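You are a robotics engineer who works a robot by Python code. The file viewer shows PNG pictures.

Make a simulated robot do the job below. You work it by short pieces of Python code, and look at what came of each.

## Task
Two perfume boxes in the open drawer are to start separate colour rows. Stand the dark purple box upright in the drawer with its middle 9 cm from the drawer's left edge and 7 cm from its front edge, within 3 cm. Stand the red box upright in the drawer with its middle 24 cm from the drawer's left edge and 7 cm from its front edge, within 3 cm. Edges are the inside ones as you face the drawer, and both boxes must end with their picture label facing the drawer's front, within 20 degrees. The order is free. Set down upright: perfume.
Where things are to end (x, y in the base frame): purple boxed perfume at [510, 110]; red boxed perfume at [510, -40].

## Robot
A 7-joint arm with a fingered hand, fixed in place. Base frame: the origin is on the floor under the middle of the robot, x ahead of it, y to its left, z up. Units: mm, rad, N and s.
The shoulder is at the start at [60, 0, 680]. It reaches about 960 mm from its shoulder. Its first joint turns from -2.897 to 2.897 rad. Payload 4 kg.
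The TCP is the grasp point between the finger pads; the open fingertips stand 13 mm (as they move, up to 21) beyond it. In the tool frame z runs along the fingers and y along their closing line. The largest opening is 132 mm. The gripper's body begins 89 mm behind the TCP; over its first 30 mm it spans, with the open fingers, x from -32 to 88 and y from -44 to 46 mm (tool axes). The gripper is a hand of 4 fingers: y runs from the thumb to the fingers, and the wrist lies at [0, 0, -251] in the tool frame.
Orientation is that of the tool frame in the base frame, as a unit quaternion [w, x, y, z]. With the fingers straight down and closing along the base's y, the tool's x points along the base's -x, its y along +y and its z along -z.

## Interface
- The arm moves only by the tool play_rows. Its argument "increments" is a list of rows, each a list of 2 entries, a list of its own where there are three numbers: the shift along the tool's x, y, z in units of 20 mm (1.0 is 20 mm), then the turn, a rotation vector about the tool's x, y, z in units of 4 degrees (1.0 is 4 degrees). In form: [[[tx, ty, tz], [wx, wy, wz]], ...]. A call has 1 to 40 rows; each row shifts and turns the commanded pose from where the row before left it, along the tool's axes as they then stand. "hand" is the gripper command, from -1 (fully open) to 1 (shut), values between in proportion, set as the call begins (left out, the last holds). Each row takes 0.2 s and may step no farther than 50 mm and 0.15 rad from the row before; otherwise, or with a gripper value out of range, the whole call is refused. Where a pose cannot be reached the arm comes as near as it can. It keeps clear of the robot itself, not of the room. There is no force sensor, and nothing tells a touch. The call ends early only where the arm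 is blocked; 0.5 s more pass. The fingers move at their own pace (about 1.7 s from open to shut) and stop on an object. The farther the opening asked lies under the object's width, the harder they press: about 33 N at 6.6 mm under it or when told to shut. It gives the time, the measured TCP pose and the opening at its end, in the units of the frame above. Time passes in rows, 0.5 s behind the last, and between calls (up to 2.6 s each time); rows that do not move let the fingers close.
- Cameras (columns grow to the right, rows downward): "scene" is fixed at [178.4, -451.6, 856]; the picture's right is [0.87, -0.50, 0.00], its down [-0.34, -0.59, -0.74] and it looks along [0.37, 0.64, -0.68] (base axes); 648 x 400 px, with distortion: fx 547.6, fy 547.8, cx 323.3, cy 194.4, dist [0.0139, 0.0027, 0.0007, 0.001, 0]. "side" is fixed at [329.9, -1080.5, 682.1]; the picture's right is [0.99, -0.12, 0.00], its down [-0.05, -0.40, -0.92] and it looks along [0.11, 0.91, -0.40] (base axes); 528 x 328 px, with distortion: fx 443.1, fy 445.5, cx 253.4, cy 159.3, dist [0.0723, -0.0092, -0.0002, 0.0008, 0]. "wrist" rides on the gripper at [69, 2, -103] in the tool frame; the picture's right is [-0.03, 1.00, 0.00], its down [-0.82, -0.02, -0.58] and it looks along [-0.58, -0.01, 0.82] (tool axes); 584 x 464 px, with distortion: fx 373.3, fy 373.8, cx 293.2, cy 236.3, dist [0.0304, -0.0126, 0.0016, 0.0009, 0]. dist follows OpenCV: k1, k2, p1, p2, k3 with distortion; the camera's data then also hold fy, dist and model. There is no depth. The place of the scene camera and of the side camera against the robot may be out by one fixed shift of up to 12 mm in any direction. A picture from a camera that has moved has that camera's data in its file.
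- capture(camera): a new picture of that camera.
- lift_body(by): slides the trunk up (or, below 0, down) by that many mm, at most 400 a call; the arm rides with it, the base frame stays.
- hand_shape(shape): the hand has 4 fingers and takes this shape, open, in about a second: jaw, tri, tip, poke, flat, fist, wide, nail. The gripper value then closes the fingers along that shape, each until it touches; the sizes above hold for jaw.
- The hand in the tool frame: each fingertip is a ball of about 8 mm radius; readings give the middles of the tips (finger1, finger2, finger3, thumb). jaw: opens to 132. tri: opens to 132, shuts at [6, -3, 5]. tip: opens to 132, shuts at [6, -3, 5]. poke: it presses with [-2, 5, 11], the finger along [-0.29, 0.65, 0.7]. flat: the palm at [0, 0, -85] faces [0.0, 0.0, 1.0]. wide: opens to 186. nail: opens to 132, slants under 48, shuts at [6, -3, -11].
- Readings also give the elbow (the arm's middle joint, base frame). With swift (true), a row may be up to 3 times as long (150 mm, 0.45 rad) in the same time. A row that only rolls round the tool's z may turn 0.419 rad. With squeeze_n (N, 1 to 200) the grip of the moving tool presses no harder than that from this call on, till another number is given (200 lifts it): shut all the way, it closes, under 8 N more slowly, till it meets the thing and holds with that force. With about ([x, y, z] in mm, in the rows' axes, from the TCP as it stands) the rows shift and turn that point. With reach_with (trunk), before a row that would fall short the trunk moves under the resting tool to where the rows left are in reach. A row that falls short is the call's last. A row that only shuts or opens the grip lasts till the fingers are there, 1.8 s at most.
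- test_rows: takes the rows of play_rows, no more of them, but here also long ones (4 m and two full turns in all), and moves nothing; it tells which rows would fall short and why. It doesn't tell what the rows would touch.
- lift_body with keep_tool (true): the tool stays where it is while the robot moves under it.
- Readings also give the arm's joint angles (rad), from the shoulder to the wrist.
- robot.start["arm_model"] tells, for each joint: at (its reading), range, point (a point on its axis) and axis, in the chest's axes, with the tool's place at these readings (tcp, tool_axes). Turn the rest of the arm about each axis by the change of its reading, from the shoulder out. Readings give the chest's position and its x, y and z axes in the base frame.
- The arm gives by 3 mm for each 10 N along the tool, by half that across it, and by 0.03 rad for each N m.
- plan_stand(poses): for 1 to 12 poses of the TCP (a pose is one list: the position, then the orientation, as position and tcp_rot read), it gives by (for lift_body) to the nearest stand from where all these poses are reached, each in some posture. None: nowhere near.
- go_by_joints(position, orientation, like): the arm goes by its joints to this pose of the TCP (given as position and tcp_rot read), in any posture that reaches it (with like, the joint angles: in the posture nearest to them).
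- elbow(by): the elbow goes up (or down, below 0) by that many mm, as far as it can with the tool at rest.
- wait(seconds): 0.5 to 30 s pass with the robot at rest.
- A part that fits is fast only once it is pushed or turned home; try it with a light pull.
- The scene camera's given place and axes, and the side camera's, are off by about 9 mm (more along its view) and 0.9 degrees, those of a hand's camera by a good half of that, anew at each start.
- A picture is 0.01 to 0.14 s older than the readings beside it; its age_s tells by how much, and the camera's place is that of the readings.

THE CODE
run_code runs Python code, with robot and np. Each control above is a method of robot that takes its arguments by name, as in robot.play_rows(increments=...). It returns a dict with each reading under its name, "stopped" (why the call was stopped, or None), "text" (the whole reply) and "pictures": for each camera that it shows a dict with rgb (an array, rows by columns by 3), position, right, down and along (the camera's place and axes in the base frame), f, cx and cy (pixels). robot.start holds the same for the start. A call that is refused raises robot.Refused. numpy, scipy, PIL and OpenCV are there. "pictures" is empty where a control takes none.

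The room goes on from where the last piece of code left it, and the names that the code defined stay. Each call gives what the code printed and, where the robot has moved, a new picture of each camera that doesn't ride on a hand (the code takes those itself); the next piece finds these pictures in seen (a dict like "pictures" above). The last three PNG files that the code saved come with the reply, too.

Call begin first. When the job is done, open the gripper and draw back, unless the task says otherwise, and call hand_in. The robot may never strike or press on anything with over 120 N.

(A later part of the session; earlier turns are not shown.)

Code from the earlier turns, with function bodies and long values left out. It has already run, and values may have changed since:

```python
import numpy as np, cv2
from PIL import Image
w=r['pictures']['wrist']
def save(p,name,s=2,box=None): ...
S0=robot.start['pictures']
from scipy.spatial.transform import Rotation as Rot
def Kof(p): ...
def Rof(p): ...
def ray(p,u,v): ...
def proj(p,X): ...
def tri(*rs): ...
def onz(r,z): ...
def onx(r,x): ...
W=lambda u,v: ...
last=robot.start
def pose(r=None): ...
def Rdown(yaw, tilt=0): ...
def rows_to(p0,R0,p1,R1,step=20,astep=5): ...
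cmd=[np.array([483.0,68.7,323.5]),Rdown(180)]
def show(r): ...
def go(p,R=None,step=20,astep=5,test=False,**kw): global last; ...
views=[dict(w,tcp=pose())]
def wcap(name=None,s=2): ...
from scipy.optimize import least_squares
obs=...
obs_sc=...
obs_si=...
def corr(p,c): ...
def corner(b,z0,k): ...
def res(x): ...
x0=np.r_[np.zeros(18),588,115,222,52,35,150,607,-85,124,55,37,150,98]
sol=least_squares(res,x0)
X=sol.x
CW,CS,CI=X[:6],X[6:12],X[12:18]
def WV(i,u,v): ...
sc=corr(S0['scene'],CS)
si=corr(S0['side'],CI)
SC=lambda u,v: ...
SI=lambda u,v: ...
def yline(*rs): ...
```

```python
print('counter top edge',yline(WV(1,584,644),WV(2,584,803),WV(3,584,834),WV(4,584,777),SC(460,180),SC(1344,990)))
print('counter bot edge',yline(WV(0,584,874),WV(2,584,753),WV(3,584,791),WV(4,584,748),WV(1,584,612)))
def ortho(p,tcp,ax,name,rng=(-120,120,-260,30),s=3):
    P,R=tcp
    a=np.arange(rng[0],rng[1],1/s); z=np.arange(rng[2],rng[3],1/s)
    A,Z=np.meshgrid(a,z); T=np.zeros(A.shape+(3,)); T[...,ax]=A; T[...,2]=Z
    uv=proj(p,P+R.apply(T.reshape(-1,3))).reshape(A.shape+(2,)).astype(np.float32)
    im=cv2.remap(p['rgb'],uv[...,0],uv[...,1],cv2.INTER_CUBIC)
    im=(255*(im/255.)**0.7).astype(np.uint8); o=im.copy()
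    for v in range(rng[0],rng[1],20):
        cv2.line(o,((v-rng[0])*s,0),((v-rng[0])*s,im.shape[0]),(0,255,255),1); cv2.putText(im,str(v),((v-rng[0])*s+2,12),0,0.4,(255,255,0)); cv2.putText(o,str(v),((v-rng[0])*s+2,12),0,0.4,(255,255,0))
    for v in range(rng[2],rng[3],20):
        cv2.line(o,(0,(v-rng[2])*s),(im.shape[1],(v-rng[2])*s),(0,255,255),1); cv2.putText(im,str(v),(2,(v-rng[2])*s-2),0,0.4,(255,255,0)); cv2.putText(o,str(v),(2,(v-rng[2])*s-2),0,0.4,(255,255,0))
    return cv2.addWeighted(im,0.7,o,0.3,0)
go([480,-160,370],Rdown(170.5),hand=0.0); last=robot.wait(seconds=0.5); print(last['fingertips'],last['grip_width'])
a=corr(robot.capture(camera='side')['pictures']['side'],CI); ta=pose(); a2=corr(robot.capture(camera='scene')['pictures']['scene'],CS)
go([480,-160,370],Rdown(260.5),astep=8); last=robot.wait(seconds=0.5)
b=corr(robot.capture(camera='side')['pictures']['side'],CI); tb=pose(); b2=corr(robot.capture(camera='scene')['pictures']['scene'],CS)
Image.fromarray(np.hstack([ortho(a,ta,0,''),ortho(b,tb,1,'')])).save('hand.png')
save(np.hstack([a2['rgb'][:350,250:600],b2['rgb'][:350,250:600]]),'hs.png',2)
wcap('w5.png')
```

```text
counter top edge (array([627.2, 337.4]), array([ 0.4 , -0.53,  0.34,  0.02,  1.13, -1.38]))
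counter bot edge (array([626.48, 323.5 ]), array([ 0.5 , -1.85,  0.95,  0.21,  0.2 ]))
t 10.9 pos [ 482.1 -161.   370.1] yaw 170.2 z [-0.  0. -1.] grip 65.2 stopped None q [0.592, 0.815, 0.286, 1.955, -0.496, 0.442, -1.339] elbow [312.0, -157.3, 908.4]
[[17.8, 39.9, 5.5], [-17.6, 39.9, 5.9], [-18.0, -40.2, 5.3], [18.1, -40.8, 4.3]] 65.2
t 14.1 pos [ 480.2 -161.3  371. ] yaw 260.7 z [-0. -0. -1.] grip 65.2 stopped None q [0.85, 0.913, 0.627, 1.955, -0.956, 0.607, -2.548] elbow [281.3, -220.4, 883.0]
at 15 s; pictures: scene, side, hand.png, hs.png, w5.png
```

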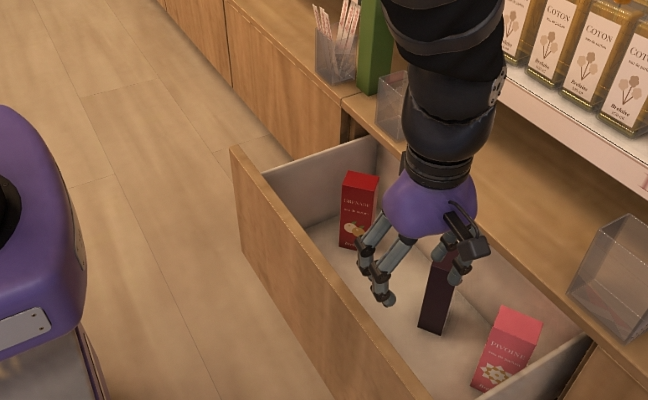

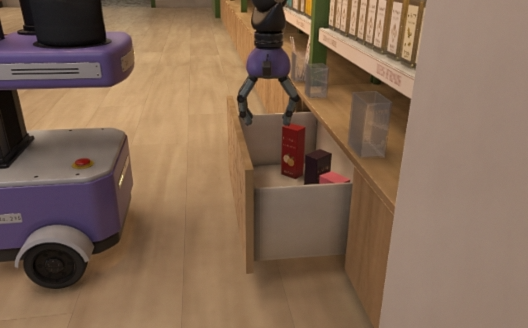

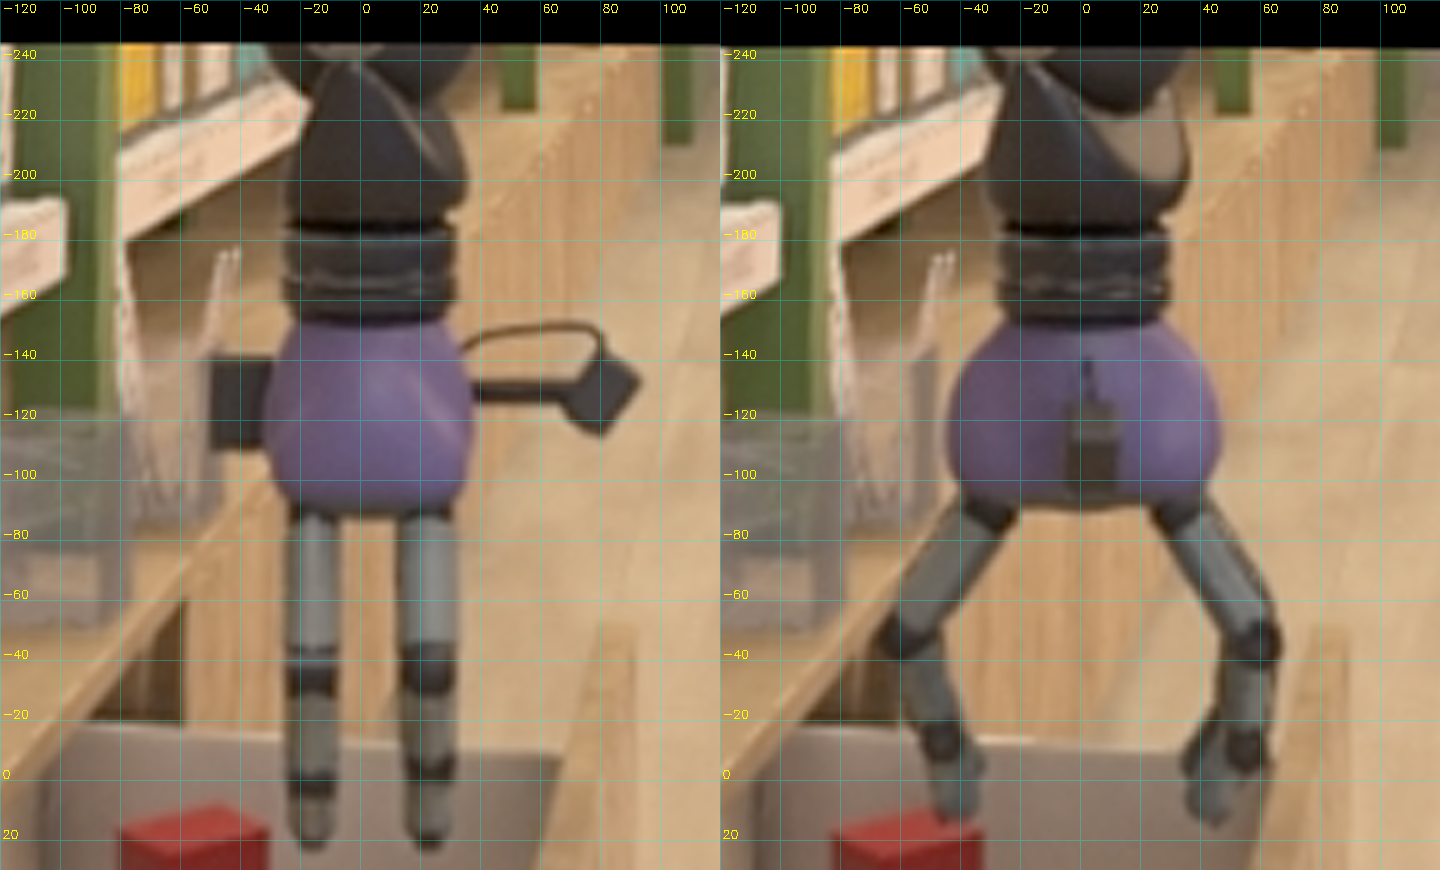

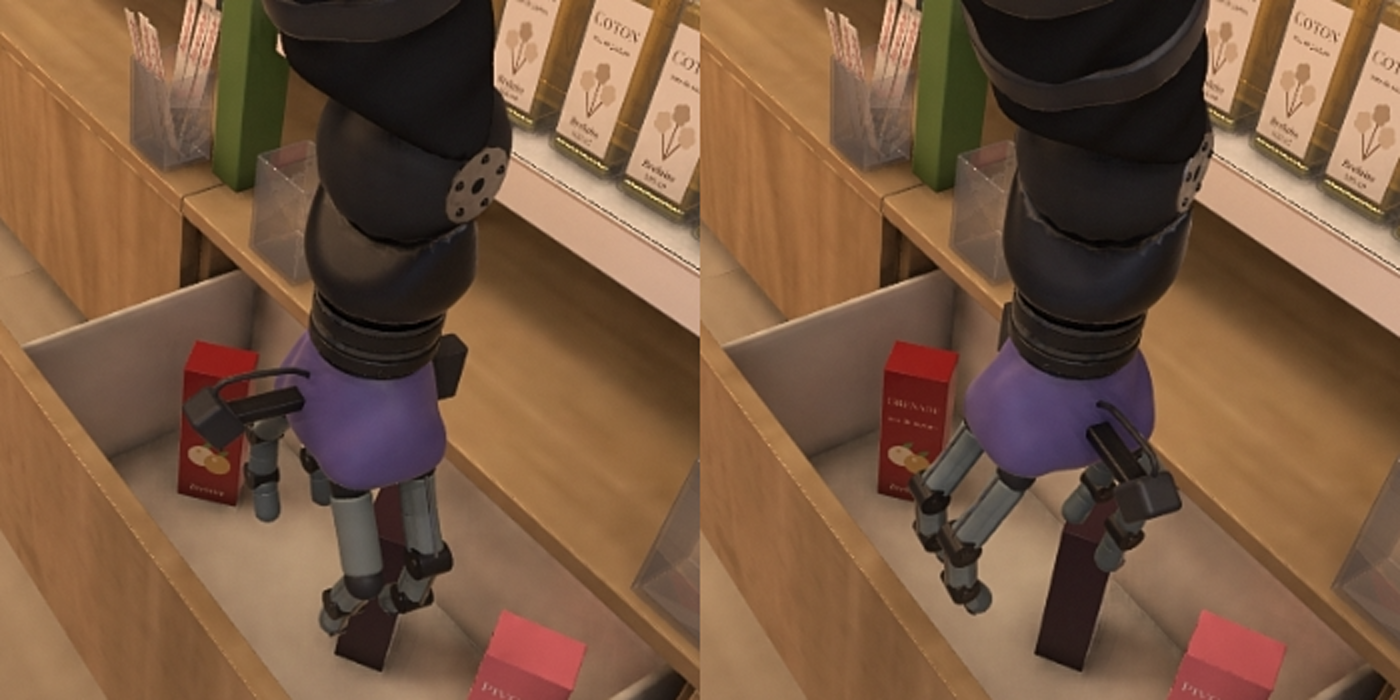

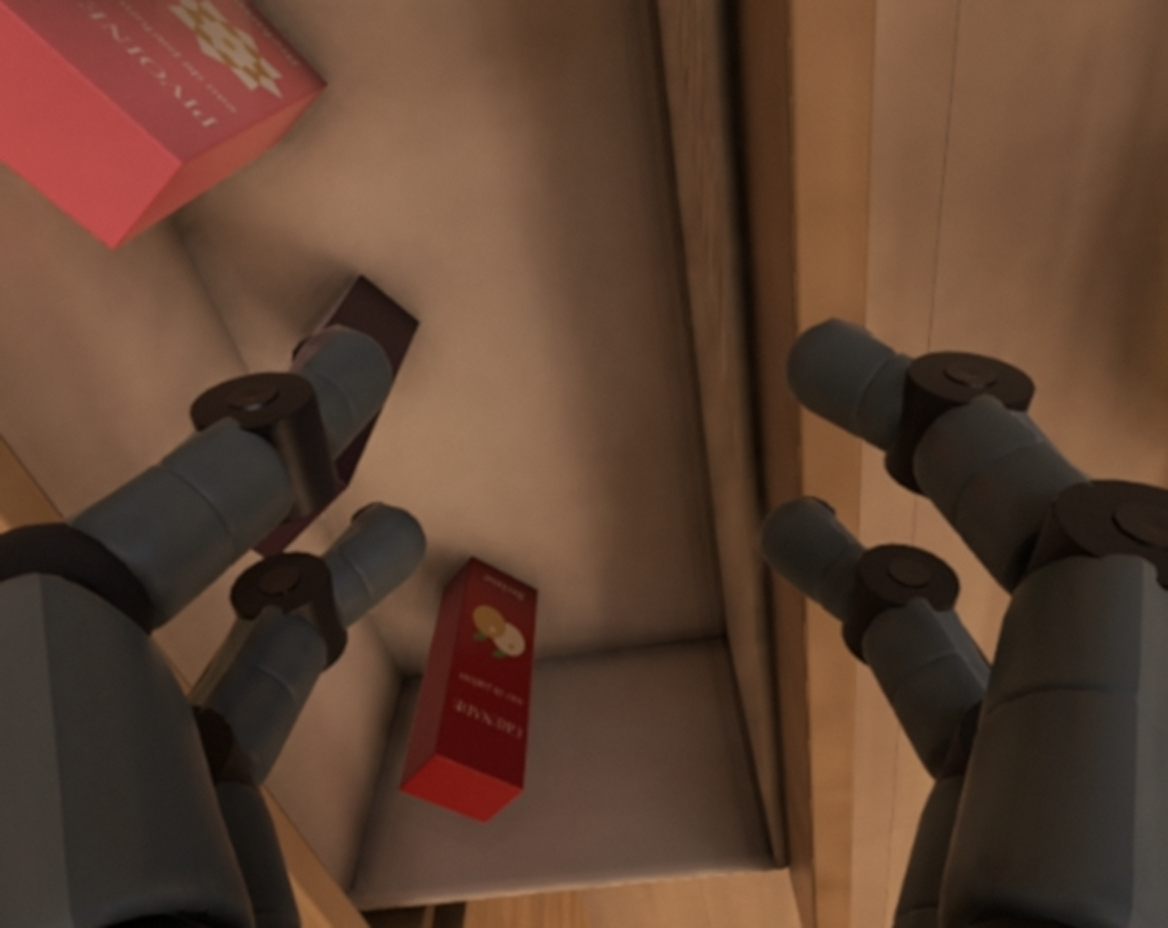

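```python
def hand_pts(op=65):
    P=[];N=[]
    ty=op/2+8; ky=57+(op-65)*0.27; dy=ty+12+(65-op)*0.08
    for sx in(-18,18):
        for sy in(-1,1):
            ch=np.array([[sx,sy*28,-90,10.5],[sx,sy*ky,-46,11],[sx,sy*dy,-11,10],[sx,sy*ty,5,8]])
            for i in range(3):
                for t in np.linspace(0,1,6): P.append(ch[i]*(1-t)+ch[i+1]*t); N.append('finger')
    for x in np.linspace(-15,15,4):
        for y in np.linspace(-26,26,5):
            for z in(-108,-118,-130): P.append([x,y,z,20]); N.append('palm')
    for z in np.arange(-140,-186,-8): P.append([0,0,z,31]); N.append('wrist')
    for z in np.arange(-200,-252,-10): P.append([0,0,z,40]); N.append('wrist')
    P.append([0,0,-251,48]); N.append('wrist')
    for y in(-4,8):
        P.append([79,y,-128,15]); N.append('cam'); P.append([76,y,-115,12]); N.append('cam')
    for x in np.arange(35,80,8): P.append([x,2,-129,6]); N.append('cam'); P.append([x,2,-148,4]); N.append('cable')
    for y in(-9,0,9):
        for z in(-113,-126,-139): P.append([-48,y,z,5]); N.append('bbox')
    return np.array(P,float),np.array(N)
def aabb(lo,hi): lo=np.array(lo,float);hi=np.array(hi,float); return ((lo+hi)/2,(hi-lo)/2,0)
Z0=93.5; H=153.3
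def pbox(x,y,a): return (np.array([x,y,Z0+H/2]),np.array([19.5,27.5,H/2]),a)
ENV={'counter':aabb([625,-600,322],[1000,600,341]),'clear':aabb([627,79,340],[683,141,429]),'clear2':aabb([632,-335,340],[720,-248,475]),'shelf':aabb([677,-600,476],[1000,192,900]),
'post':aabb([640,185,340],[720,250,1200]),
'front':aabb([413,-305,60],[432,238,317]),'frontin':aabb([430,-280,60],[442,212,274]),'left':aabb([430,199,60],[700,213,274]),'right':aabb([430,-283,60],[700,-269,274]),'back':aabb([688,-280,60],[705,212,274]),
'pink':pbox(628,-218,210)}
def sd(P,b):
    c,h,a=b; q=Rot.from_rotvec([0,0,-np.radians(a)]).apply(P[:,:3]-c); d=np.abs(q)-h
    return np.linalg.norm(np.maximum(d,0),axis=1)+np.minimum(d.max(1),0)-P[:,3]
def clear(p,R,op,extra={},n=3):
    P,N=hand_pts(op); Q=P.copy(); Q[:,:3]=R.apply(P[:,:3])+p; out=[]
    for k,b in {**ENV,**extra}.items():
        d=sd(Q,b); i=d.argmin(); out.append((round(float(d[i])),k,str(N[i])))
    return sorted(out)[:n]
def Rg(frm,th,camlow=True):
    # hand comes from horizontal direction frm (deg), tilted th from vertical
    a=np.radians(frm); u=np.array([np.cos(a),np.sin(a),0]); t=np.radians(th)
    z=-u*np.sin(t)+np.array([0,0,-np.cos(t)]); x=u*np.cos(t)+np.array([0,0,-np.sin(t)])
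    if not camlow: x=-x
    return Rot.from_matrix(np.c_[x,np.cross(z,x),z])
RED=(602.4,122.2,223.1); PUR=(621.8,-84.6,124.5)
print('pink',tri(WV(1,303,288),WV(2,307,238),WV(4,279,453)),tri(WV(1,349,341),WV(2,337,312),WV(4,317,497)),tri(SC(906,766),SI(566,686)),tri(SC(1029,819),SI(640,720)))
print('left wall top',tri(WV(0,920,800),SC(530,258),SI(505,450)), 'front-left floor',onz(WV(5,724,636),Z0),onz(WV(5,402,675),Z0),'top',tri(WV(5,783,866),SC(186,372)))
for low in(True,False):
  for th in range(15,65,5):
    zg=Z0+H-18*np.sin(np.radians(th))-12
    print('low' if low else 'high',th,round(zg))
    print('  red pick',clear([*RED[:2],zg],Rg(133.1,th,low),62),' place',clear([510,-40,zg],Rg(90,th,low),60,{'pur':pbox(510,110,180)},2))
    print('  pur pick',clear([*PUR[:2],zg],Rg(214.5,th,low),62),' place',clear([510,110,zg],Rg(270,th,low),60,{'red':pbox(510,-40,180)},2))
```

```text
pink (array([ 594.6, -206.8,   89.8]), [0.5, 0.5, 0.0]) (array([ 628.2, -187.2,   89.7]), [1.1, 0.1, 1.2]) (array([ 626.1, -187.1,  247.7]), [0.3, 0.3]) (array([ 653.7, -234.3,  247.3]), [0.2, 0.2])
left wall top (array([687.3, 198.4, 262.7]), [2.3, 2.6, 1.0]) front-left floor [442.  197.6  93.5] [693.4 193.6  93.5] top (array([441.6, 173.1, 282.5]), [6.9, 6.9])
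low 15 230
  red pick [(-7, 'counter', 'palm'), (-3, 'clear', 'palm'), (6, 'left', 'finger')]  place [(1, 'frontin', 'finger'), (11, 'front', 'finger')]
  pur pick [(-20, 'counter', 'palm'), (15, 'back', 'finger'), (31, 'pink', 'finger')]  place [(1, 'frontin', 'finger'), (11, 'front', 'finger')]
low 20 229
  red pick [(-1, 'counter', 'palm'), (4, 'left', 'finger'), (7, 'clear', 'palm')]  place [(1, 'frontin', 'finger'), (11, 'front', 'finger')]
  pur pick [(-13, 'counter', 'palm'), (16, 'back', 'finger'), (29, 'pink', 'finger')]  place [(1, 'frontin', 'finger'), (11, 'front', 'finger')]
low 25 227
  red pick [(1, 'left', 'finger'), (6, 'counter', 'palm'), (16, 'clear', 'bbox')]  place [(1, 'frontin', 'finger'), (11, 'front', 'finger')]
  pur pick [(-5, 'counter', 'palm'), (18, 'back', 'finger'), (26, 'pink', 'finger')]  place [(1, 'frontin', 'finger'), (11, 'front', 'finger')]
low 30 226
  red pick [(-1, 'left', 'finger'), (12, 'counter', 'palm'), (23, 'clear', 'bbox')]  place [(1, 'frontin', 'finger'), (11, 'front', 'finger')]
  pur pick [(2, 'counter', 'palm'), (19, 'back', 'finger'), (23, 'pink', 'finger')]  place [(1, 'frontin', 'finger'), (11, 'front', 'finger')]
low 35 224
  red pick [(-11, 'left', 'cam'), (18, 'counter', 'palm'), (31, 'clear', 'bbox')]  place [(1, 'frontin', 'finger'), (11, 'front', 'finger')]
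  pur pick [(9, 'counter', 'palm'), (20, 'back', 'finger'), (22, 'pink', 'finger')]  place [(1, 'frontin', 'finger'), (11, 'front', 'finger')]
low 40 223
  red pick [(-9, 'left', 'cam'), (24, 'counter', 'palm'), (34, 'back', 'finger')]  place [(1, 'frontin', 'finger'), (4, 'pur', 'cam')]
  pur pick [(17, 'counter', 'palm'), (21, 'pink', 'finger'), (22, 'back', 'finger')]  place [(1, 'frontin', 'finger'), (4, 'red', 'cam')]
low 45 222
  red pick [(-9, 'left', 'finger'), (30, 'counter', 'palm'), (35, 'back', 'finger')]  place [(-9, 'pur', 'cam'), (1, 'frontin', 'finger')]
  pur pick [(21, 'pink', 'finger'), (23, 'back', 'finger'), (25, 'counter', 'palm')]  place [(-9, 'red', 'cam'), (1, 'frontin', 'finger')]
low 50 221
  red pick [(-15, 'left', 'palm'), (32, 'front', 'wrist'), (36, 'back', 'finger')]  place [(-22, 'pur', 'cam'), (1, 'frontin', 'finger')]
  pur pick [(20, 'pink', 'finger'), (23, 'back', 'finger'), (24, 'front', 'wrist')]  place [(-22, 'red', 'cam'), (1, 'frontin', 'finger')]
low 55 220
  red pick [(-23, 'left', 'palm'), (17, 'front', 'wrist'), (37, 'back', 'finger')]  place [(-30, 'pur', 'cam'), (1, 'frontin', 'finger')]
  pur pick [(3, 'front', 'wrist'), (20, 'pink', 'finger'), (24, 'back', 'finger')]  place [(-30, 'red', 'cam'), (1, 'frontin', 'finger')]
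low 60 219
  red pick [(-26, 'left', 'palm'), (8, 'front', 'wrist'), (32, 'frontin', 'wrist')]  place [(-30, 'pur', 'cam'), (1, 'frontin', 'finger')]
  pur pick [(-18, 'front', 'wrist'), (18, 'frontin', 'wrist'), (20, 'pink', 'finger')]  place [(-30, 'red', 'cam'), (1, 'frontin', 'finger')]
high 15 230
  red pick [(-23, 'clear', 'cam'), (-7, 'counter', 'palm'), (6, 'left', 'finger')]  place [(1, 'frontin', 'finger'), (11, 'front', 'finger')]
  pur pick [(-20, 'counter', 'palm'), (15, 'back', 'finger'), (31, 'pink', 'finger')]  place [(1, 'frontin', 'finger'), (11, 'front', 'finger')]
high 20 229
  red pick [(-14, 'clear', 'cam'), (-1, 'counter', 'palm'), (4, 'left', 'finger')]  place [(1, 'frontin', 'finger'), (11, 'front', 'finger')]
  pur pick [(-13, 'counter', 'palm'), (16, 'back', 'finger'), (29, 'pink', 'finger')]  place [(1, 'frontin', 'finger'), (11, 'front', 'finger')]
high 25 227
  red pick [(-5, 'clear', 'cam'), (1, 'left', 'finger'), (6, 'counter', 'palm')]  place [(1, 'frontin', 'finger'), (11, 'front', 'finger')]
  pur pick [(-5, 'counter', 'palm'), (18, 'back', 'finger'), (26, 'pink', 'finger')]  place [(1, 'frontin', 'finger'), (11, 'front', 'finger')]
high 30 226
  red pick [(-1, 'left', 'finger'), (4, 'clear', 'cam'), (12, 'counter', 'palm')]  place [(1, 'frontin', 'finger'), (11, 'front', 'finger')]
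  pur pick [(2, 'counter', 'palm'), (19, 'back', 'finger'), (23, 'pink', 'finger')]  place [(1, 'frontin', 'finger'), (11, 'front', 'finger')]
high 35 224
  red pick [(-3, 'left', 'finger'), (12, 'clear', 'cam'), (18, 'counter', 'palm')]  place [(1, 'frontin', 'finger'), (11, 'front', 'finger')]
  pur pick [(9, 'counter', 'cam'), (20, 'back', 'finger'), (22, 'pink', 'finger')]  place [(1, 'frontin', 'finger'), (11, 'front', 'finger')]
high 40 223
  red pick [(-5, 'left', 'finger'), (20, 'clear', 'cam'), (24, 'counter', 'palm')]  place [(1, 'frontin', 'finger'), (11, 'front', 'finger')]
  pur pick [(10, 'counter', 'cam'), (21, 'pink', 'finger'), (22, 'back', 'finger')]  place [(1, 'frontin', 'finger'), (11, 'front', 'finger')]
high 45 222
  red pick [(-11, 'left', 'bbox'), (29, 'clear', 'cam'), (30, 'counter', 'cam')]  place [(1, 'frontin', 'finger'), (11, 'front', 'finger')]
  pur pick [(15, 'counter', 'cam'), (21, 'pink', 'finger'), (23, 'back', 'finger')]  place [(1, 'frontin', 'finger'), (11, 'front', 'finger')]
high 50 221
  red pick [(-15, 'left', 'palm'), (32, 'front', 'wrist'), (36, 'back', 'finger')]  place [(1, 'frontin', 'finger'), (6, 'pur', 'bbox')]
  pur pick [(20, 'pink', 'finger'), (21, 'counter', 'cam'), (23, 'back', 'finger')]  place [(1, 'frontin', 'finger'), (6, 'red', 'bbox')]
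high 55 220
  red pick [(-23, 'left', 'palm'), (17, 'front', 'wrist'), (37, 'back', 'finger')]  place [(-3, 'pur', 'bbox'), (1, 'frontin', 'finger')]
  pur pick [(3, 'front', 'wrist'), (20, 'pink', 'finger'), (24, 'back', 'finger')]  place [(-3, 'red', 'bbox'), (1, 'frontin', 'finger')]
high 60 219
  red pick [(-26, 'left', 'palm'), (8, 'front', 'wrist'), (32, 'frontin', 'wrist')]  place [(-11, 'pur', 'bbox'), (1, 'frontin', 'finger')]
  pur pick [(-18, 'front', 'wrist'), (18, 'frontin', 'wrist'), (20, 'pink', 'finger')]  place [(-11, 'red', 'bbox'), (1, 'frontin', 'finger')]
at 15 s; pictures: none, as the robot has not moved
```

```python
ENV['pink']=pbox(624,-221,211); ENV['left']=aabb([430,197,60],[700,213,269]); ENV['frontin']=aabb([430,-280,60],[442,212,269])
def pathclear(way,op,extra={}):
    for (p0,R0),(p1,R1) in zip(way[:-1],way[1:]):
        rv=(R0.inv()*R1).as_rotvec(); best={}
        for t in np.linspace(0,1,15):
            for d,k,nm in clear(np.array(p0)*(1-t)+np.array(p1)*t,R0*Rot.from_rotvec(rv*t),op,extra,5):
                if k not in best or d<best[k][0]: best[k]=(d,k,nm,round(float(t),2))
        print(np.round(p1),sorted(best.values())[:4])
def tcp_for(b,R,zc): return np.array([b[0],b[1],zc])-R.apply([0,0,5.5])
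def testway(way):
    rows=[]
    for (p0,R0),(p1,R1) in zip(way[:-1],way[1:]): rows+=rows_to(np.array(p0,float),R0,p1,R1,60,15)
    print(robot.test_rows(increments=rows)['text'])
for th in(45,50,55):
    R1=Rg(223.1,th); g=tcp_for(RED,R1,215); pre=g-R1.apply([0,0,55])+[0,0,10]
    R2=Rg(252,th); A=tcp_for((550,90),R2,215)
    print('th',th)
    pathclear([tuple(cmd),([520,0,380],Rg(223.1,35)),(pre+[0,0,50],R1),(pre,R1),(g,R1)],84,{'pur':pbox(*PUR),'red':pbox(*RED)})
    pathclear([(g,R1),(g+[0,0,15],R1),(A+[0,0,15],R2),(A,R2),(A-R2.apply([0,0,60])+[0,0,10],R2)],80,{'pur':pbox(*PUR)})
th=50;R1=Rg(223.1,th); g=tcp_for(RED,R1,215); pre=g-R1.apply([0,0,55])+[0,0,10];R2=Rg(252,th); A=tcp_for((550,90),R2,215)
testway([tuple(cmd),([520,0,380],Rg(223.1,35)),(pre+[0,0,50],R1),(pre,R1),(g,R1),(A+[0,0,15],R2),(A,R2)])
print('purple with red at final')
for low in(True,False):
  for th in(35,38,42,46,50):
    R=Rg(214.5,th,low); gp=tcp_for(np.array(PUR[:2])+3*np.array([-.824,-.566]),R,218)
    R3=Rg(270,th,low); pl=tcp_for((514,110),R3,218)
    ex={'red':pbox(512,-35,180)}
    print(low,th,clear(gp,R,60,ex),clear(pl,R3,52,ex))
```

```text
th 45
[520   0 380] [(38, 'front', 'finger', 0.21), (66, 'counter', 'finger', 0.93), (85, 'frontin', 'finger', 0.43), (100, 'clear2', 'finger', 0.0)]
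[571.  93. 318.] [(-1, 'counter', 'finger', 1.0), (12, 'clear', 'finger', 1.0), (29, 'front', 'cam', 1.0), (59, 'red', 'finger', 1.0)]
[571.  93. 268.] [(-1, 'counter', 'finger', 0.0), (12, 'clear', 'finger', 0.0), (12, 'front', 'cam', 0.64), (22, 'frontin', 'cam', 1.0)]
[600. 120. 219.] [(12, 'front', 'cam', 0.0), (14, 'red', 'finger', 0.64), (16, 'counter', 'finger', 0.0), (16, 'frontin', 'cam', 0.36)]
[600. 120. 234.] [(21, 'left', 'finger', 0.0), (24, 'counter', 'finger', 1.0), (30, 'frontin', 'cam', 0.0), (35, 'back', 'finger', 0.0)]
[549.  86. 234.] [(21, 'left', 'finger', 0.0), (24, 'counter', 'finger', 0.0), (24, 'frontin', 'finger', 1.0), (34, 'front', 'finger', 1.0)]
[549.  86. 219.] [(24, 'frontin', 'finger', 0.0), (34, 'front', 'finger', 0.0), (38, 'counter', 'finger', 0.0), (62, 'clear', 'finger', 0.0)]
[536.  46. 271.] [(15, 'frontin', 'finger', 0.71), (21, 'front', 'finger', 1.0), (27, 'counter', 'finger', 0.79), (63, 'pur', 'finger', 0.71)]
th 50
[520   0 380] [(38, 'front', 'finger', 0.21), (66, 'counter', 'finger', 0.93), (85, 'frontin', 'finger', 0.43), (100, 'clear2', 'finger', 0.0)]
[569.  91. 314.] [(3, 'counter', 'finger', 1.0), (14, 'front', 'cam', 1.0), (17, 'clear', 'finger', 1.0), (52, 'frontin', 'cam', 1.0)]
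[569.  91. 264.] [(3, 'counter', 'finger', 0.0), (6, 'frontin', 'cam', 1.0), (7, 'front', 'cam', 0.36), (17, 'clear', 'finger', 0.0)]
[599. 119. 219.] [(5, 'frontin', 'cam', 0.07), (7, 'front', 'cam', 0.0), (14, 'red', 'finger', 0.64), (21, 'left', 'finger', 1.0)]
[599. 119. 234.] [(20, 'front', 'wrist', 0.0), (23, 'left', 'finger', 0.0), (28, 'frontin', 'cam', 0.0), (29, 'counter', 'finger', 0.93)]
[549.  86. 234.] [(23, 'frontin', 'finger', 1.0), (23, 'left', 'finger', 0.0), (29, 'counter', 'finger', 0.0), (31, 'front', 'wrist', 0.0)]
[549.  86. 219.] [(23, 'frontin', 'finger', 0.0), (33, 'front', 'finger', 0.0), (41, 'counter', 'finger', 0.0), (66, 'clear', 'finger', 0.0)]
[534.  42. 267.] [(12, 'frontin', 'finger', 0.79), (19, 'front', 'finger', 1.0), (30, 'counter', 'finger', 1.0), (57, 'pur', 'finger', 0.86)]
th 55
[520   0 380] [(38, 'front', 'finger', 0.21), (66, 'counter', 'finger', 0.93), (85, 'frontin', 'finger', 0.43), (100, 'clear2', 'finger', 0.0)]
[566.  88. 310.] [(4, 'front', 'cam', 0.93), (6, 'counter', 'finger', 1.0), (22, 'clear', 'finger', 1.0), (35, 'frontin', 'cam', 1.0)]
[566.  88. 260.] [(-6, 'frontin', 'cam', 1.0), (4, 'front', 'cam', 0.0), (6, 'counter', 'finger', 0.0), (22, 'clear', 'finger', 0.0)]
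[599. 119. 218.] [(-6, 'frontin', 'cam', 0.0), (0, 'front', 'wrist', 1.0), (14, 'red', 'finger', 0.64), (23, 'left', 'finger', 1.0)]
[599. 119. 233.] [(0, 'front', 'wrist', 0.0), (24, 'left', 'finger', 0.0), (27, 'frontin', 'cam', 0.0), (34, 'counter', 'finger', 1.0)]
[549.  86. 233.] [(14, 'front', 'wrist', 0.0), (23, 'frontin', 'finger', 1.0), (24, 'left', 'finger', 0.0), (34, 'counter', 'finger', 0.0)]
[549.  86. 218.] [(22, 'front', 'wrist', 0.93), (23, 'frontin', 'finger', 0.0), (44, 'counter', 'finger', 0.0), (60, 'pur', 'palm', 0.93)]
[533.  39. 263.] [(8, 'frontin', 'finger', 1.0), (18, 'front', 'finger', 1.0), (35, 'counter', 'finger', 0.93), (50, 'pur', 'finger', 1.0)]
every row is in reach
fingertips at the last pose, as now bent (base frame): [[509.0, 90.0, 202.0], [516.0, 112.0, 230.0], [592.0, 87.0, 230.0], [586.0, 65.0, 202.0]]
purple with red at final
True 35 [(9, 'red', 'finger'), (15, 'counter', 'palm'), (22, 'pink', 'finger')] [(8, 'frontin', 'finger'), (14, 'red', 'cam'), (18, 'front', 'finger')]
True 38 [(8, 'red', 'finger'), (19, 'counter', 'palm'), (21, 'pink', 'finger')] [(7, 'red', 'cam'), (8, 'frontin', 'finger'), (18, 'front', 'finger')]
True 42 [(7, 'red', 'finger'), (21, 'pink', 'finger'), (25, 'counter', 'palm')] [(-2, 'red', 'cam'), (8, 'frontin', 'finger'), (18, 'front', 'finger')]
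True 46 [(6, 'red', 'finger'), (21, 'pink', 'finger'), (29, 'back', 'finger')] [(-12, 'red', 'cam'), (8, 'frontin', 'finger'), (18, 'front', 'finger')]
True 50 [(5, 'red', 'finger'), (21, 'pink', 'finger'), (23, 'front', 'wrist')] [(-22, 'red', 'cam'), (8, 'frontin', 'finger'), (18, 'front', 'finger')]
False 35 [(8, 'counter', 'cam'), (9, 'red', 'finger'), (22, 'pink', 'finger')] [(8, 'frontin', 'finger'), (18, 'front', 'finger'), (37, 'red', 'bbox')]
False 38 [(8, 'red', 'finger'), (11, 'counter', 'cam'), (21, 'pink', 'finger')] [(8, 'frontin', 'finger'), (18, 'front', 'finger'), (31, 'red', 'bbox')]
False 42 [(7, 'red', 'finger'), (15, 'counter', 'cam'), (21, 'pink', 'finger')] [(8, 'frontin', 'finger'), (18, 'front', 'finger'), (22, 'red', 'bbox')]
False 46 [(6, 'red', 'finger'), (21, 'counter', 'cam'), (21, 'pink', 'finger')] [(8, 'frontin', 'finger'), (14, 'red', 'bbox'), (18, 'front', 'finger')]
False 50 [(5, 'red', 'finger'), (21, 'pink', 'finger'), (23, 'front', 'wrist')] [(6, 'red', 'bbox'), (8, 'frontin', 'finger'), (18, 'front', 'finger')]
at 15 s; pictures: scene, side
```

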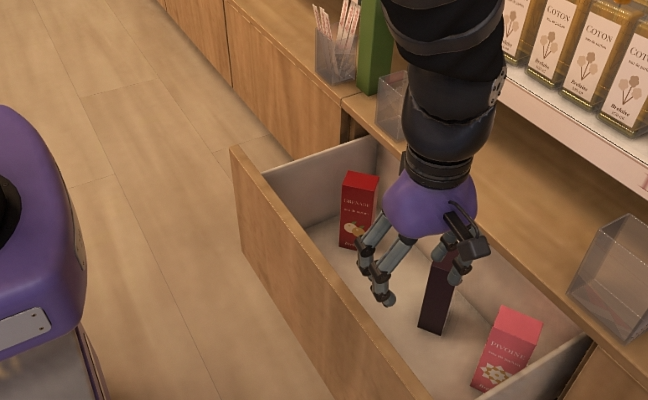

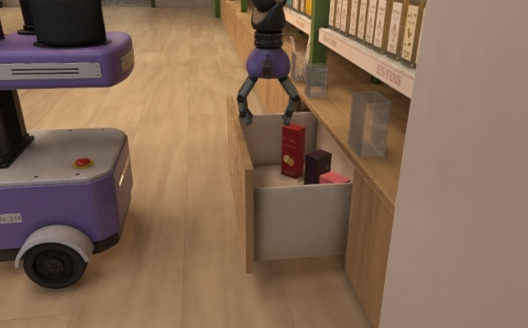

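```python
from scipy.optimize import minimize
from functools import lru_cache
hand_pts=lru_cache(None)(hand_pts)
def mind(p,R,op,extra):
    P,N=hand_pts(op); Q=P.copy(); Q[:,:3]=R.apply(P[:,:3])+p
    return np.array([sd(Q,b).min() for b in {**ENV,**extra}.values()])
def wp(v,low=True): return (np.array(v[:3],float),Rg(v[3],v[4],low))
def optpath(a,b,op,extra,n=2,low=True,cap=8):
    a=np.array(a,float);b=np.array(b,float)
    x0=np.concatenate([a+(b-a)*(i+1)/(n+1) for i in range(n)])
    def f(x):
        V=[a]+list(x.reshape(n,5))+[b]; c=0
        for u,v in zip(V[:-1],V[1:]):
            for t in(0.25,0.5,0.75,1):
                d=mind(*wp(u+(v-u)*t,low),op,extra); c+=np.exp(-d/cap).sum()
            c+=1e-5*np.sum(((v-u)*[1,1,1,2,2])**2)
        return c
    s=minimize(f,x0,method='L-BFGS-B',options=dict(maxiter=25,eps=0.3))
    return [a]+list(s.x.reshape(n,5).round(1))+[b]
for Ax,Ay,Aa in[(535,15,260),(538,10,262),(535,20,255)]:
    R2=Rg(Aa,48); A=tcp_for((Ax,Ay),R2,215); ex={'red':pbox(Ax,Ay,Aa)}
    print('A',Ax,Ay,Aa,clear(A,R2,76,{'pur':pbox(*PUR)}))
    for low,th in((False,44),(False,47),(True,38)):
        R=Rg(214.5,th,low); gp=tcp_for(np.array(PUR[:2])+2*np.array([-.824,-.566]),R,218)
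        R3=Rg(270,th,low); pl=tcp_for((514,110),R3,218)
        print('  ',low,th,clear(gp,R,64,ex),clear(pl,R3,52,ex))
    print('   regrasp',clear([Ax,Ay,228],Rdown(Aa-90),62,{'pur':pbox(514,110,180)}),clear([514,-40,228],Rdown(90),52,{'pur':pbox(514,110,180)}))
R1=Rg(223.1,48); g=tcp_for(RED,R1,215)
V=optpath([530,40,380,250,40],[*g,223.1,48],84,{'pur':pbox(*PUR),'red':pbox(*RED)},n=3)
print(np.array(V)); pathclear([tuple(cmd)]+[wp(v) for v in V],84,{'pur':pbox(*PUR),'red':pbox(*RED)})
```

```text
A 535 15 260 [(14, 'frontin', 'finger'), (23, 'pur', 'finger'), (24, 'front', 'finger')]
   False 44 [(17, 'counter', 'cam'), (20, 'pink', 'finger'), (27, 'back', 'finger')] [(8, 'frontin', 'finger'), (8, 'red', 'finger'), (18, 'front', 'finger')]
   False 47 [(20, 'pink', 'finger'), (22, 'counter', 'cam'), (27, 'back', 'finger')] [(4, 'red', 'finger'), (8, 'frontin', 'finger'), (18, 'front', 'finger')]
   True 38 [(18, 'counter', 'palm'), (20, 'pink', 'finger'), (25, 'back', 'finger')] [(8, 'frontin', 'finger'), (16, 'red', 'finger'), (18, 'front', 'finger')]
   regrasp [(3, 'pur', 'finger'), (26, 'front', 'cam'), (36, 'counter', 'bbox')] [(8, 'frontin', 'finger'), (18, 'front', 'finger'), (63, 'counter', 'finger')]
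A 538 10 262 [(17, 'pur', 'finger'), (19, 'frontin', 'finger'), (29, 'front', 'finger')]
   False 44 [(17, 'counter', 'cam'), (20, 'pink', 'finger'), (27, 'back', 'finger')] [(8, 'frontin', 'finger'), (10, 'red', 'finger'), (18, 'front', 'finger')]
   False 47 [(20, 'pink', 'finger'), (22, 'counter', 'cam'), (27, 'back', 'finger')] [(6, 'red', 'finger'), (8, 'frontin', 'finger'), (18, 'front', 'finger')]
   True 38 [(18, 'counter', 'palm'), (20, 'pink', 'finger'), (25, 'back', 'finger')] [(8, 'frontin', 'finger'), (14, 'red', 'cam'), (18, 'front', 'finger')]
   regrasp [(8, 'pur', 'finger'), (28, 'front', 'cam'), (33, 'counter', 'bbox')] [(8, 'frontin', 'finger'), (18, 'front', 'finger'), (63, 'counter', 'finger')]
A 535 20 255 [(11, 'frontin', 'finger'), (21, 'front', 'finger'), (27, 'pur', 'finger')]
   False 44 [(17, 'counter', 'cam'), (20, 'pink', 'finger'), (27, 'back', 'finger')] [(6, 'red', 'finger'), (8, 'frontin', 'finger'), (18, 'front', 'finger')]
   False 47 [(20, 'pink', 'finger'), (22, 'counter', 'cam'), (27, 'back', 'finger')] [(2, 'red', 'finger'), (8, 'frontin', 'finger'), (18, 'front', 'finger')]
   True 38 [(18, 'counter', 'palm'), (20, 'pink', 'finger'), (25, 'back', 'finger')] [(8, 'frontin', 'finger'), (13, 'red', 'finger'), (18, 'front', 'finger')]
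   regrasp [(-3, 'pur', 'finger'), (27, 'front', 'cam'), (36, 'counter', 'bbox')] [(8, 'frontin', 'finger'), (18, 'front', 'finger'), (63, 'counter', 'finger')]
[[530.    40.   380.   250.    40.  ]
 [522.9   44.8  373.4  221.    37.4 ]
 [534.9   49.2  325.   201.2   23.4 ]
 [538.3   61.8  229.2  223.7   -1.6 ]
 [599.42 119.41 218.68 223.1   48.  ]]
[530.  40. 380.] [(39, 'front', 'finger', 0.14), (48, 'counter', 'finger', 1.0), (52, 'clear', 'finger', 1.0), (87, 'frontin', 'finger', 0.14)]
[523.  45. 373.] [(48, 'counter', 'finger', 0.0), (52, 'clear', 'finger', 0.0), (55, 'front', 'finger', 0.57), (90, 'frontin', 'finger', 0.86)]
[535.  49. 325.] [(47, 'counter', 'finger', 0.57), (48, 'front', 'finger', 0.43), (67, 'frontin', 'finger', 1.0), (76, 'clear', 'finger', 0.0)]
[538.  62. 229.] [(31, 'frontin', 'finger', 0.79), (32, 'counter', 'finger', 0.71), (38, 'front', 'finger', 0.43), (40, 'clear', 'bbox', 1.0)]
[599. 119. 219.] [(14, 'red', 'finger', 0.64), (21, 'left', 'finger', 1.0), (22, 'frontin', 'cam', 0.79), (27, 'front', 'cam', 0.43)]
at 15 s; pictures: none, as the robot has not moved
```

```python
obs[5]={'rLF+':(472,557),'rLF-':(537,590),'rTF+':(435,757),'rTF-':(523,790),'rTB-':(485,822),'rTB+':(401,790),'pLB+':(361,275),'pLF+':(420,322)}
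tipobs=[(5,[[17.8,39.9,5.5],[-17.6,39.9,5.9],[-18,-40.2,5.3],[18.1,-40.8,4.3]],[(835,366),(802,540),(386,541),(343,372)]),
(0,robot.start['fingertips'],[(1037,365),(976,539),(215,550),(148,381)])]
def res2(x):
    out=list(res(x))
    for i,T,U in tipobs:
        p=corr(views[i],x[:6]); P,R=views[i]['tcp']
        e=proj(p,P+R.apply(T))-((np.array(U)+.5)/2-.5)
        out+=[e[:2,0].mean()/1+e[2:,0].mean()/1, e[:,1].mean()/2]
    return np.array(out)
sol=least_squares(res2,X); X=sol.x
print(X[:6],X[6:12],X[12:18],'\nred',X[18:24],'\npur',X[24:30],X[30],'rms',np.sqrt(np.mean(sol.fun**2)),sol.fun[-4:])
CW,CS,CI=X[:6],X[6:12],X[12:18]; sc=corr(S0['scene'],CS); si=corr(S0['side'],CI)
RED=tuple(X[18:21]); PUR=tuple(X[24:27]); Z0=X[30]
print('counter top edge',yline(WV(1,584,644),WV(2,584,803),WV(3,584,834),WV(4,584,777),SC(460,180),SC(1344,990)))
print('counter bot edge',yline(WV(0,584,874),WV(2,584,753),WV(3,584,791),WV(4,584,748),WV(1,584,612)))
print('front top inner',yline(WV(0,584,148),WV(4,584,205),SC(113,285),SI(166,383),SI(252,680),WV(5,795,400)))
print('front floor',onz(WV(5,724,636),Z0),onz(WV(5,660,10),Z0),'inner wall top',yline(WV(5,770,700),WV(5,724,10),WV(2,1000,98),WV(3,250,165),SI(262,755)))
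R1=Rg(RED[2],48); g=tcp_for(RED,R1,215)
V=[[525,40,380,225,25],[535,50,325,220,22],[548,70,255,RED[2],25],[575,95,238,RED[2],38],[*g,RED[2],48]]
ex={'pur':pbox(*PUR),'red':pbox(*RED)}
pathclear([tuple(cmd)]+[wp(v) for v in V],84,ex)
testway([tuple(cmd)]+[wp(v) for v in V])
```

```text
[ -1.84  -4.71 -10.45   0.15  -0.43   0.43] [ 6.51 -4.44  8.12 -0.   -0.64  0.5 ] [ 8.3  -2.34 -2.47  0.17 -0.24 -0.17] 
red [601.9  120.85 223.54  55.05  39.01 153.09] 
pur [622.5  -85.6  124.79  54.76  38.89 153.14] 91.37392611396815 rms 0.7515404482117347 [ 0.83  0.51 -2.22 -1.61]
counter top edge (array([628.4 , 334.43]), array([ 0.41, -0.17,  0.09, -0.35,  0.27, -0.25]))
counter bot edge (array([626.45, 321.44]), array([ 0.47, -1.54,  0.62,  0.07,  0.39]))
front top inner (array([431.14, 309.28]), array([-0.08, -0.36,  0.06, -0.96,  1.16,  0.19]))
front floor [441.5 198.1  91.4] [ 439.3 -208.    91.4] inner wall top (array([436.81, 268.14]), array([ 0.09,  0.46, -2.46,  1.6 ,  0.33]))
[525.  40. 380.] [(40, 'front', 'finger', 0.0), (59, 'counter', 'finger', 1.0), (73, 'clear', 'finger', 1.0), (87, 'frontin', 'finger', 0.21)]
[535.  50. 325.] [(32, 'counter', 'finger', 0.93), (39, 'front', 'finger', 1.0), (59, 'frontin', 'finger', 1.0), (65, 'clear', 'finger', 0.86)]
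[548.  70. 255.] [(13, 'front', 'cam', 1.0), (27, 'counter', 'finger', 0.29), (31, 'frontin', 'finger', 1.0), (37, 'red', 'finger', 1.0)]
[575.  95. 238.] [(10, 'front', 'cam', 0.21), (14, 'red', 'finger', 1.0), (18, 'frontin', 'cam', 1.0), (27, 'counter', 'finger', 0.36)]
[599. 118. 219.] [(14, 'red', 'finger', 0.0), (16, 'frontin', 'cam', 0.21), (20, 'front', 'cam', 0.0), (22, 'left', 'finger', 1.0)]
every row is in reach
fingertips at the last pose, as now bent (base frame): [[566.0, 141.0, 203.0], [584.0, 157.0, 230.0], [639.0, 99.0, 230.0], [622.0, 82.0, 203.0]]
at 15 s; pictures: scene, side
```

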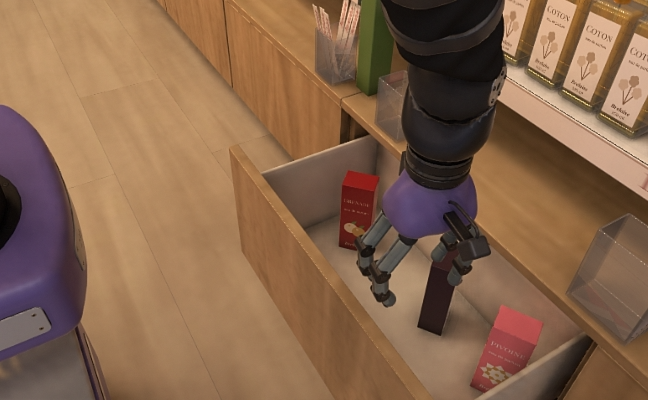

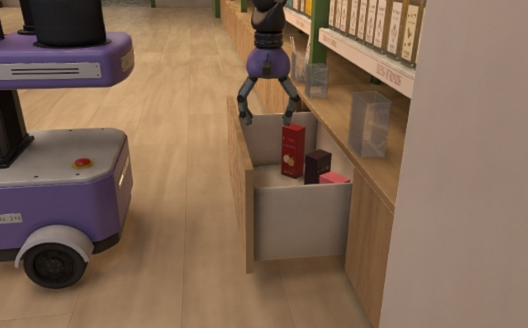

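```python
H=153.1
g=tcp_for(RED,R1,212)
V=[[525,40,380,225,20],[535,50,325,222,15],[553,74,255,RED[2],13],[580,100,232,RED[2],27],[*g,RED[2],48]]
ex={'pur':pbox(*PUR),'red':pbox(*RED)}
pathclear([tuple(cmd)]+[wp(v) for v in V],84,ex)
def hv(op): return 1-2*op/131.6
def overlay(p,boxes,name,s=2,c=None,box=None,gam=0.8):
    q=corr(p,CW if c is None else c); a=p['rgb']
    im=cv2.resize((255*(a/255.)**gam).astype(np.uint8),None,fx=s,fy=s,interpolation=cv2.INTER_CUBIC)
    for b in boxes:
        bb=np.array([b[0],b[1],b[2],55,39,H]); dz=b[3] if len(b)>3 else 0
        for l in 'TL':
            for k in('F+','F-','B-','B+'):
                u=((proj(q,corner(bb,Z0+dz,l+k))[0]+.5)*s-.5)
                if np.abs(u).max()<5000: cv2.circle(im,tuple(int(round(t)) for t in u),3,(0,255,0) if l=='T' else (0,255,255),1)
    if box: im=im[box[1]*s:box[3]*s,box[0]*s:box[2]*s]
    Image.fromarray(im).save(name)
go(*wp(V[0]),hand=hv(84)); go(*wp(V[1])); go(*wp(V[2]),step=15)
p=wcap(); overlay(p,[RED,PUR],'w.png'); print(len(views)-1)
```

```text
[525.  40. 380.] [(40, 'front', 'finger', 0.0), (57, 'counter', 'finger', 1.0), (73, 'clear', 'finger', 1.0), (88, 'frontin', 'finger', 0.0)]
[535.  50. 325.] [(29, 'counter', 'finger', 1.0), (40, 'front', 'finger', 0.93), (59, 'frontin', 'finger', 1.0), (63, 'clear', 'finger', 0.93)]
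[553.  74. 255.] [(17, 'counter', 'finger', 0.86), (30, 'red', 'finger', 1.0), (39, 'front', 'finger', 0.14), (41, 'frontin', 'finger', 0.71)]
[580. 100. 232.] [(14, 'red', 'finger', 0.79), (19, 'counter', 'finger', 0.0), (32, 'front', 'cam', 0.57), (36, 'left', 'finger', 1.0)]
[599. 118. 216.] [(14, 'red', 'finger', 0.0), (22, 'counter', 'finger', 0.0), (22, 'left', 'finger', 1.0), (26, 'front', 'wrist', 1.0)]
t 17.2 pos [524.7  39.5 382. ] yaw 224.9 z [ 0.24  0.24 -0.94] grip 82.0 stopped None q [0.433, 0.808, 0.456, 2.121, -0.742, 0.066, -1.761] elbow [329.1, -109.4, 914.5]
t 18.2 pos [536.1  48.6 325.8] yaw 222.3 z [ 0.19  0.17 -0.97] grip 82.0 stopped None q [0.223, 0.927, 0.288, 2.002, -0.707, 0.063, -1.676] elbow [369.5, -61.2, 873.1]
t 19.7 pos [555.   74.7 254.8] yaw 223.8 z [ 0.16  0.15 -0.97] grip 82.0 stopped None q [0.103, 1.117, 0.225, 1.824, -0.712, 0.068, -1.649] elbow [405.2, -27.2, 806.7]
6
at 20 s; pictures: scene, side, w.png
```

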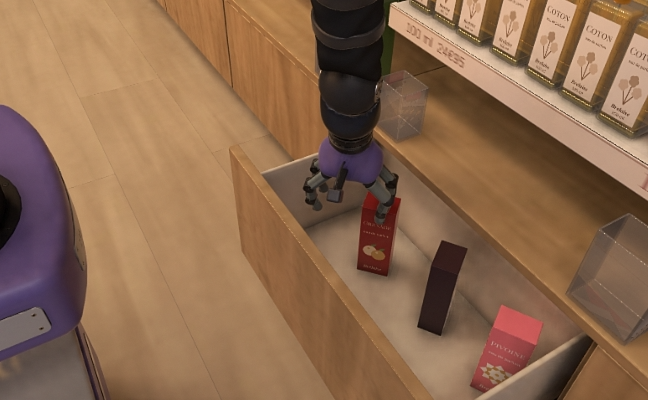

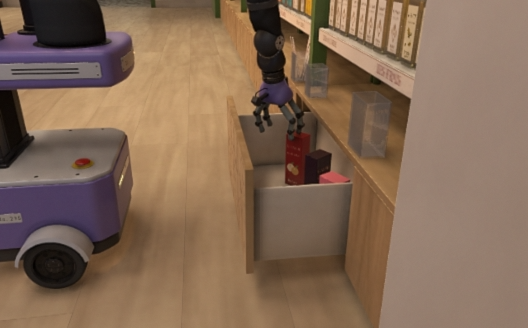

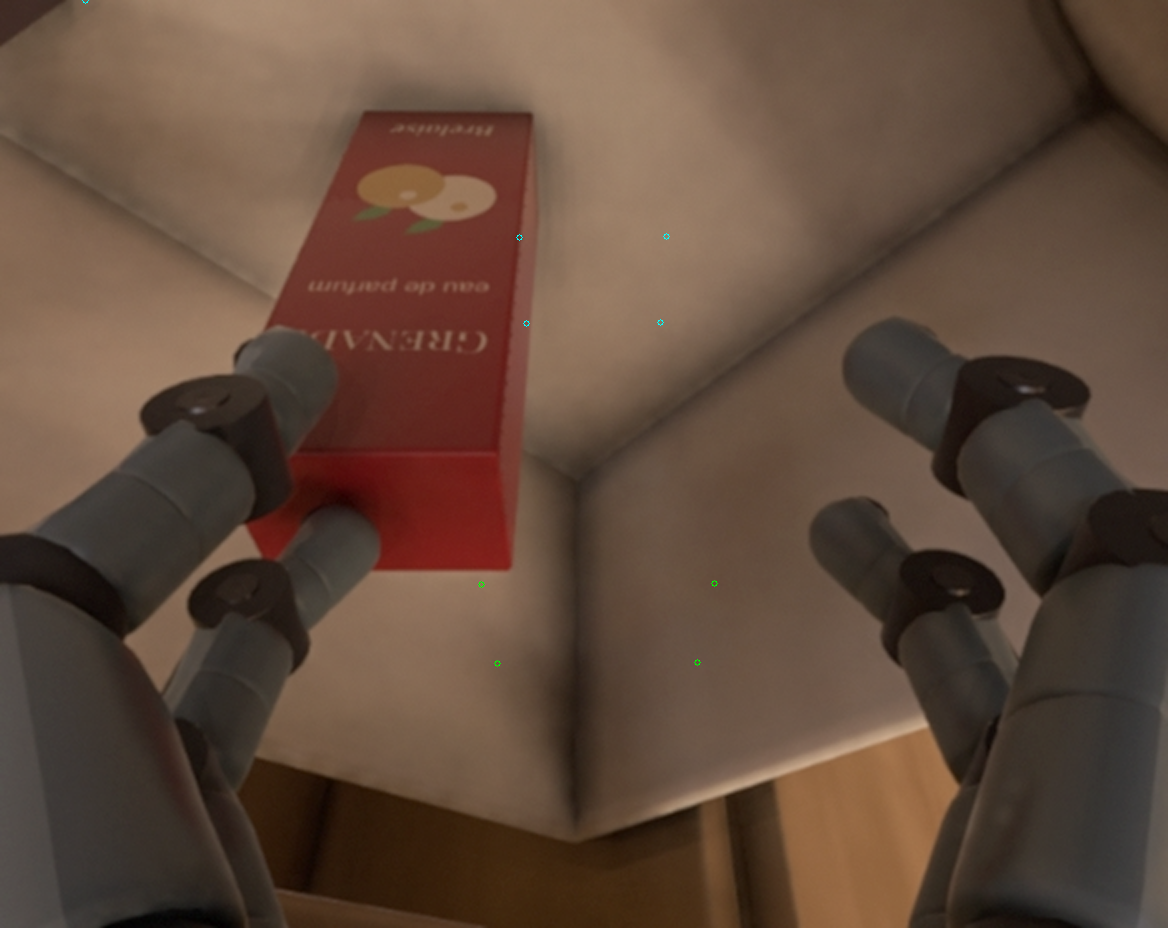

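```python
def fitbox(ob,b0,free=False):
    # ob: list of (corrected camera, scale, offset, dict)
    def f(x):
        out=[]
        for q,s,off,o in ob:
            for k,uv in o.items():
                out+=list(proj(q,corner(np.r_[x[:3],55,39,H],Z0+(x[3] if free else 0),k))[0]-((np.array(uv)+.5)/s-.5+off))
        return np.array(out)
    s=least_squares(f,np.r_[b0,0] if free else b0); print('fit',s.x,'rms px',np.sqrt(np.mean(s.fun**2)).round(2)); return s.x
o6=(corr(views[6],CW),2,(0,0),{'LF+':(365,111),'LF-':(533,112),'TF-':(498,453),'TB-':(512,569)})
RED2=fitbox([o6],RED); fitbox([o6],RED,True)
P,R=pose(); print(P+R.apply(last['fingertips']),last['fingertips'])
overlay(seen['scene'],[RED2,PUR],'s.png',4,CS,(280,100,560,400))
overlay(seen['side'],[RED2,PUR],'i.png',6,CI,(220,60,370,230))
```

```text
fit [601.29  55.53 222.8 ] rms px 0.14
fit [601.26  55.51 222.81   0.05] rms px 0.14
[[508.18  99.06 246.53]
 [533.8  122.96 253.93]
 [603.42  51.6  254.09]
 [577.97  27.29 246.04]] [[18.3, 50.0, 4.3], [-17.5, 49.5, 4.8], [-18.3, -50.2, 4.9], [17.8, -50.1, 5.0]]
at 20 s; pictures: s.png, i.png
```

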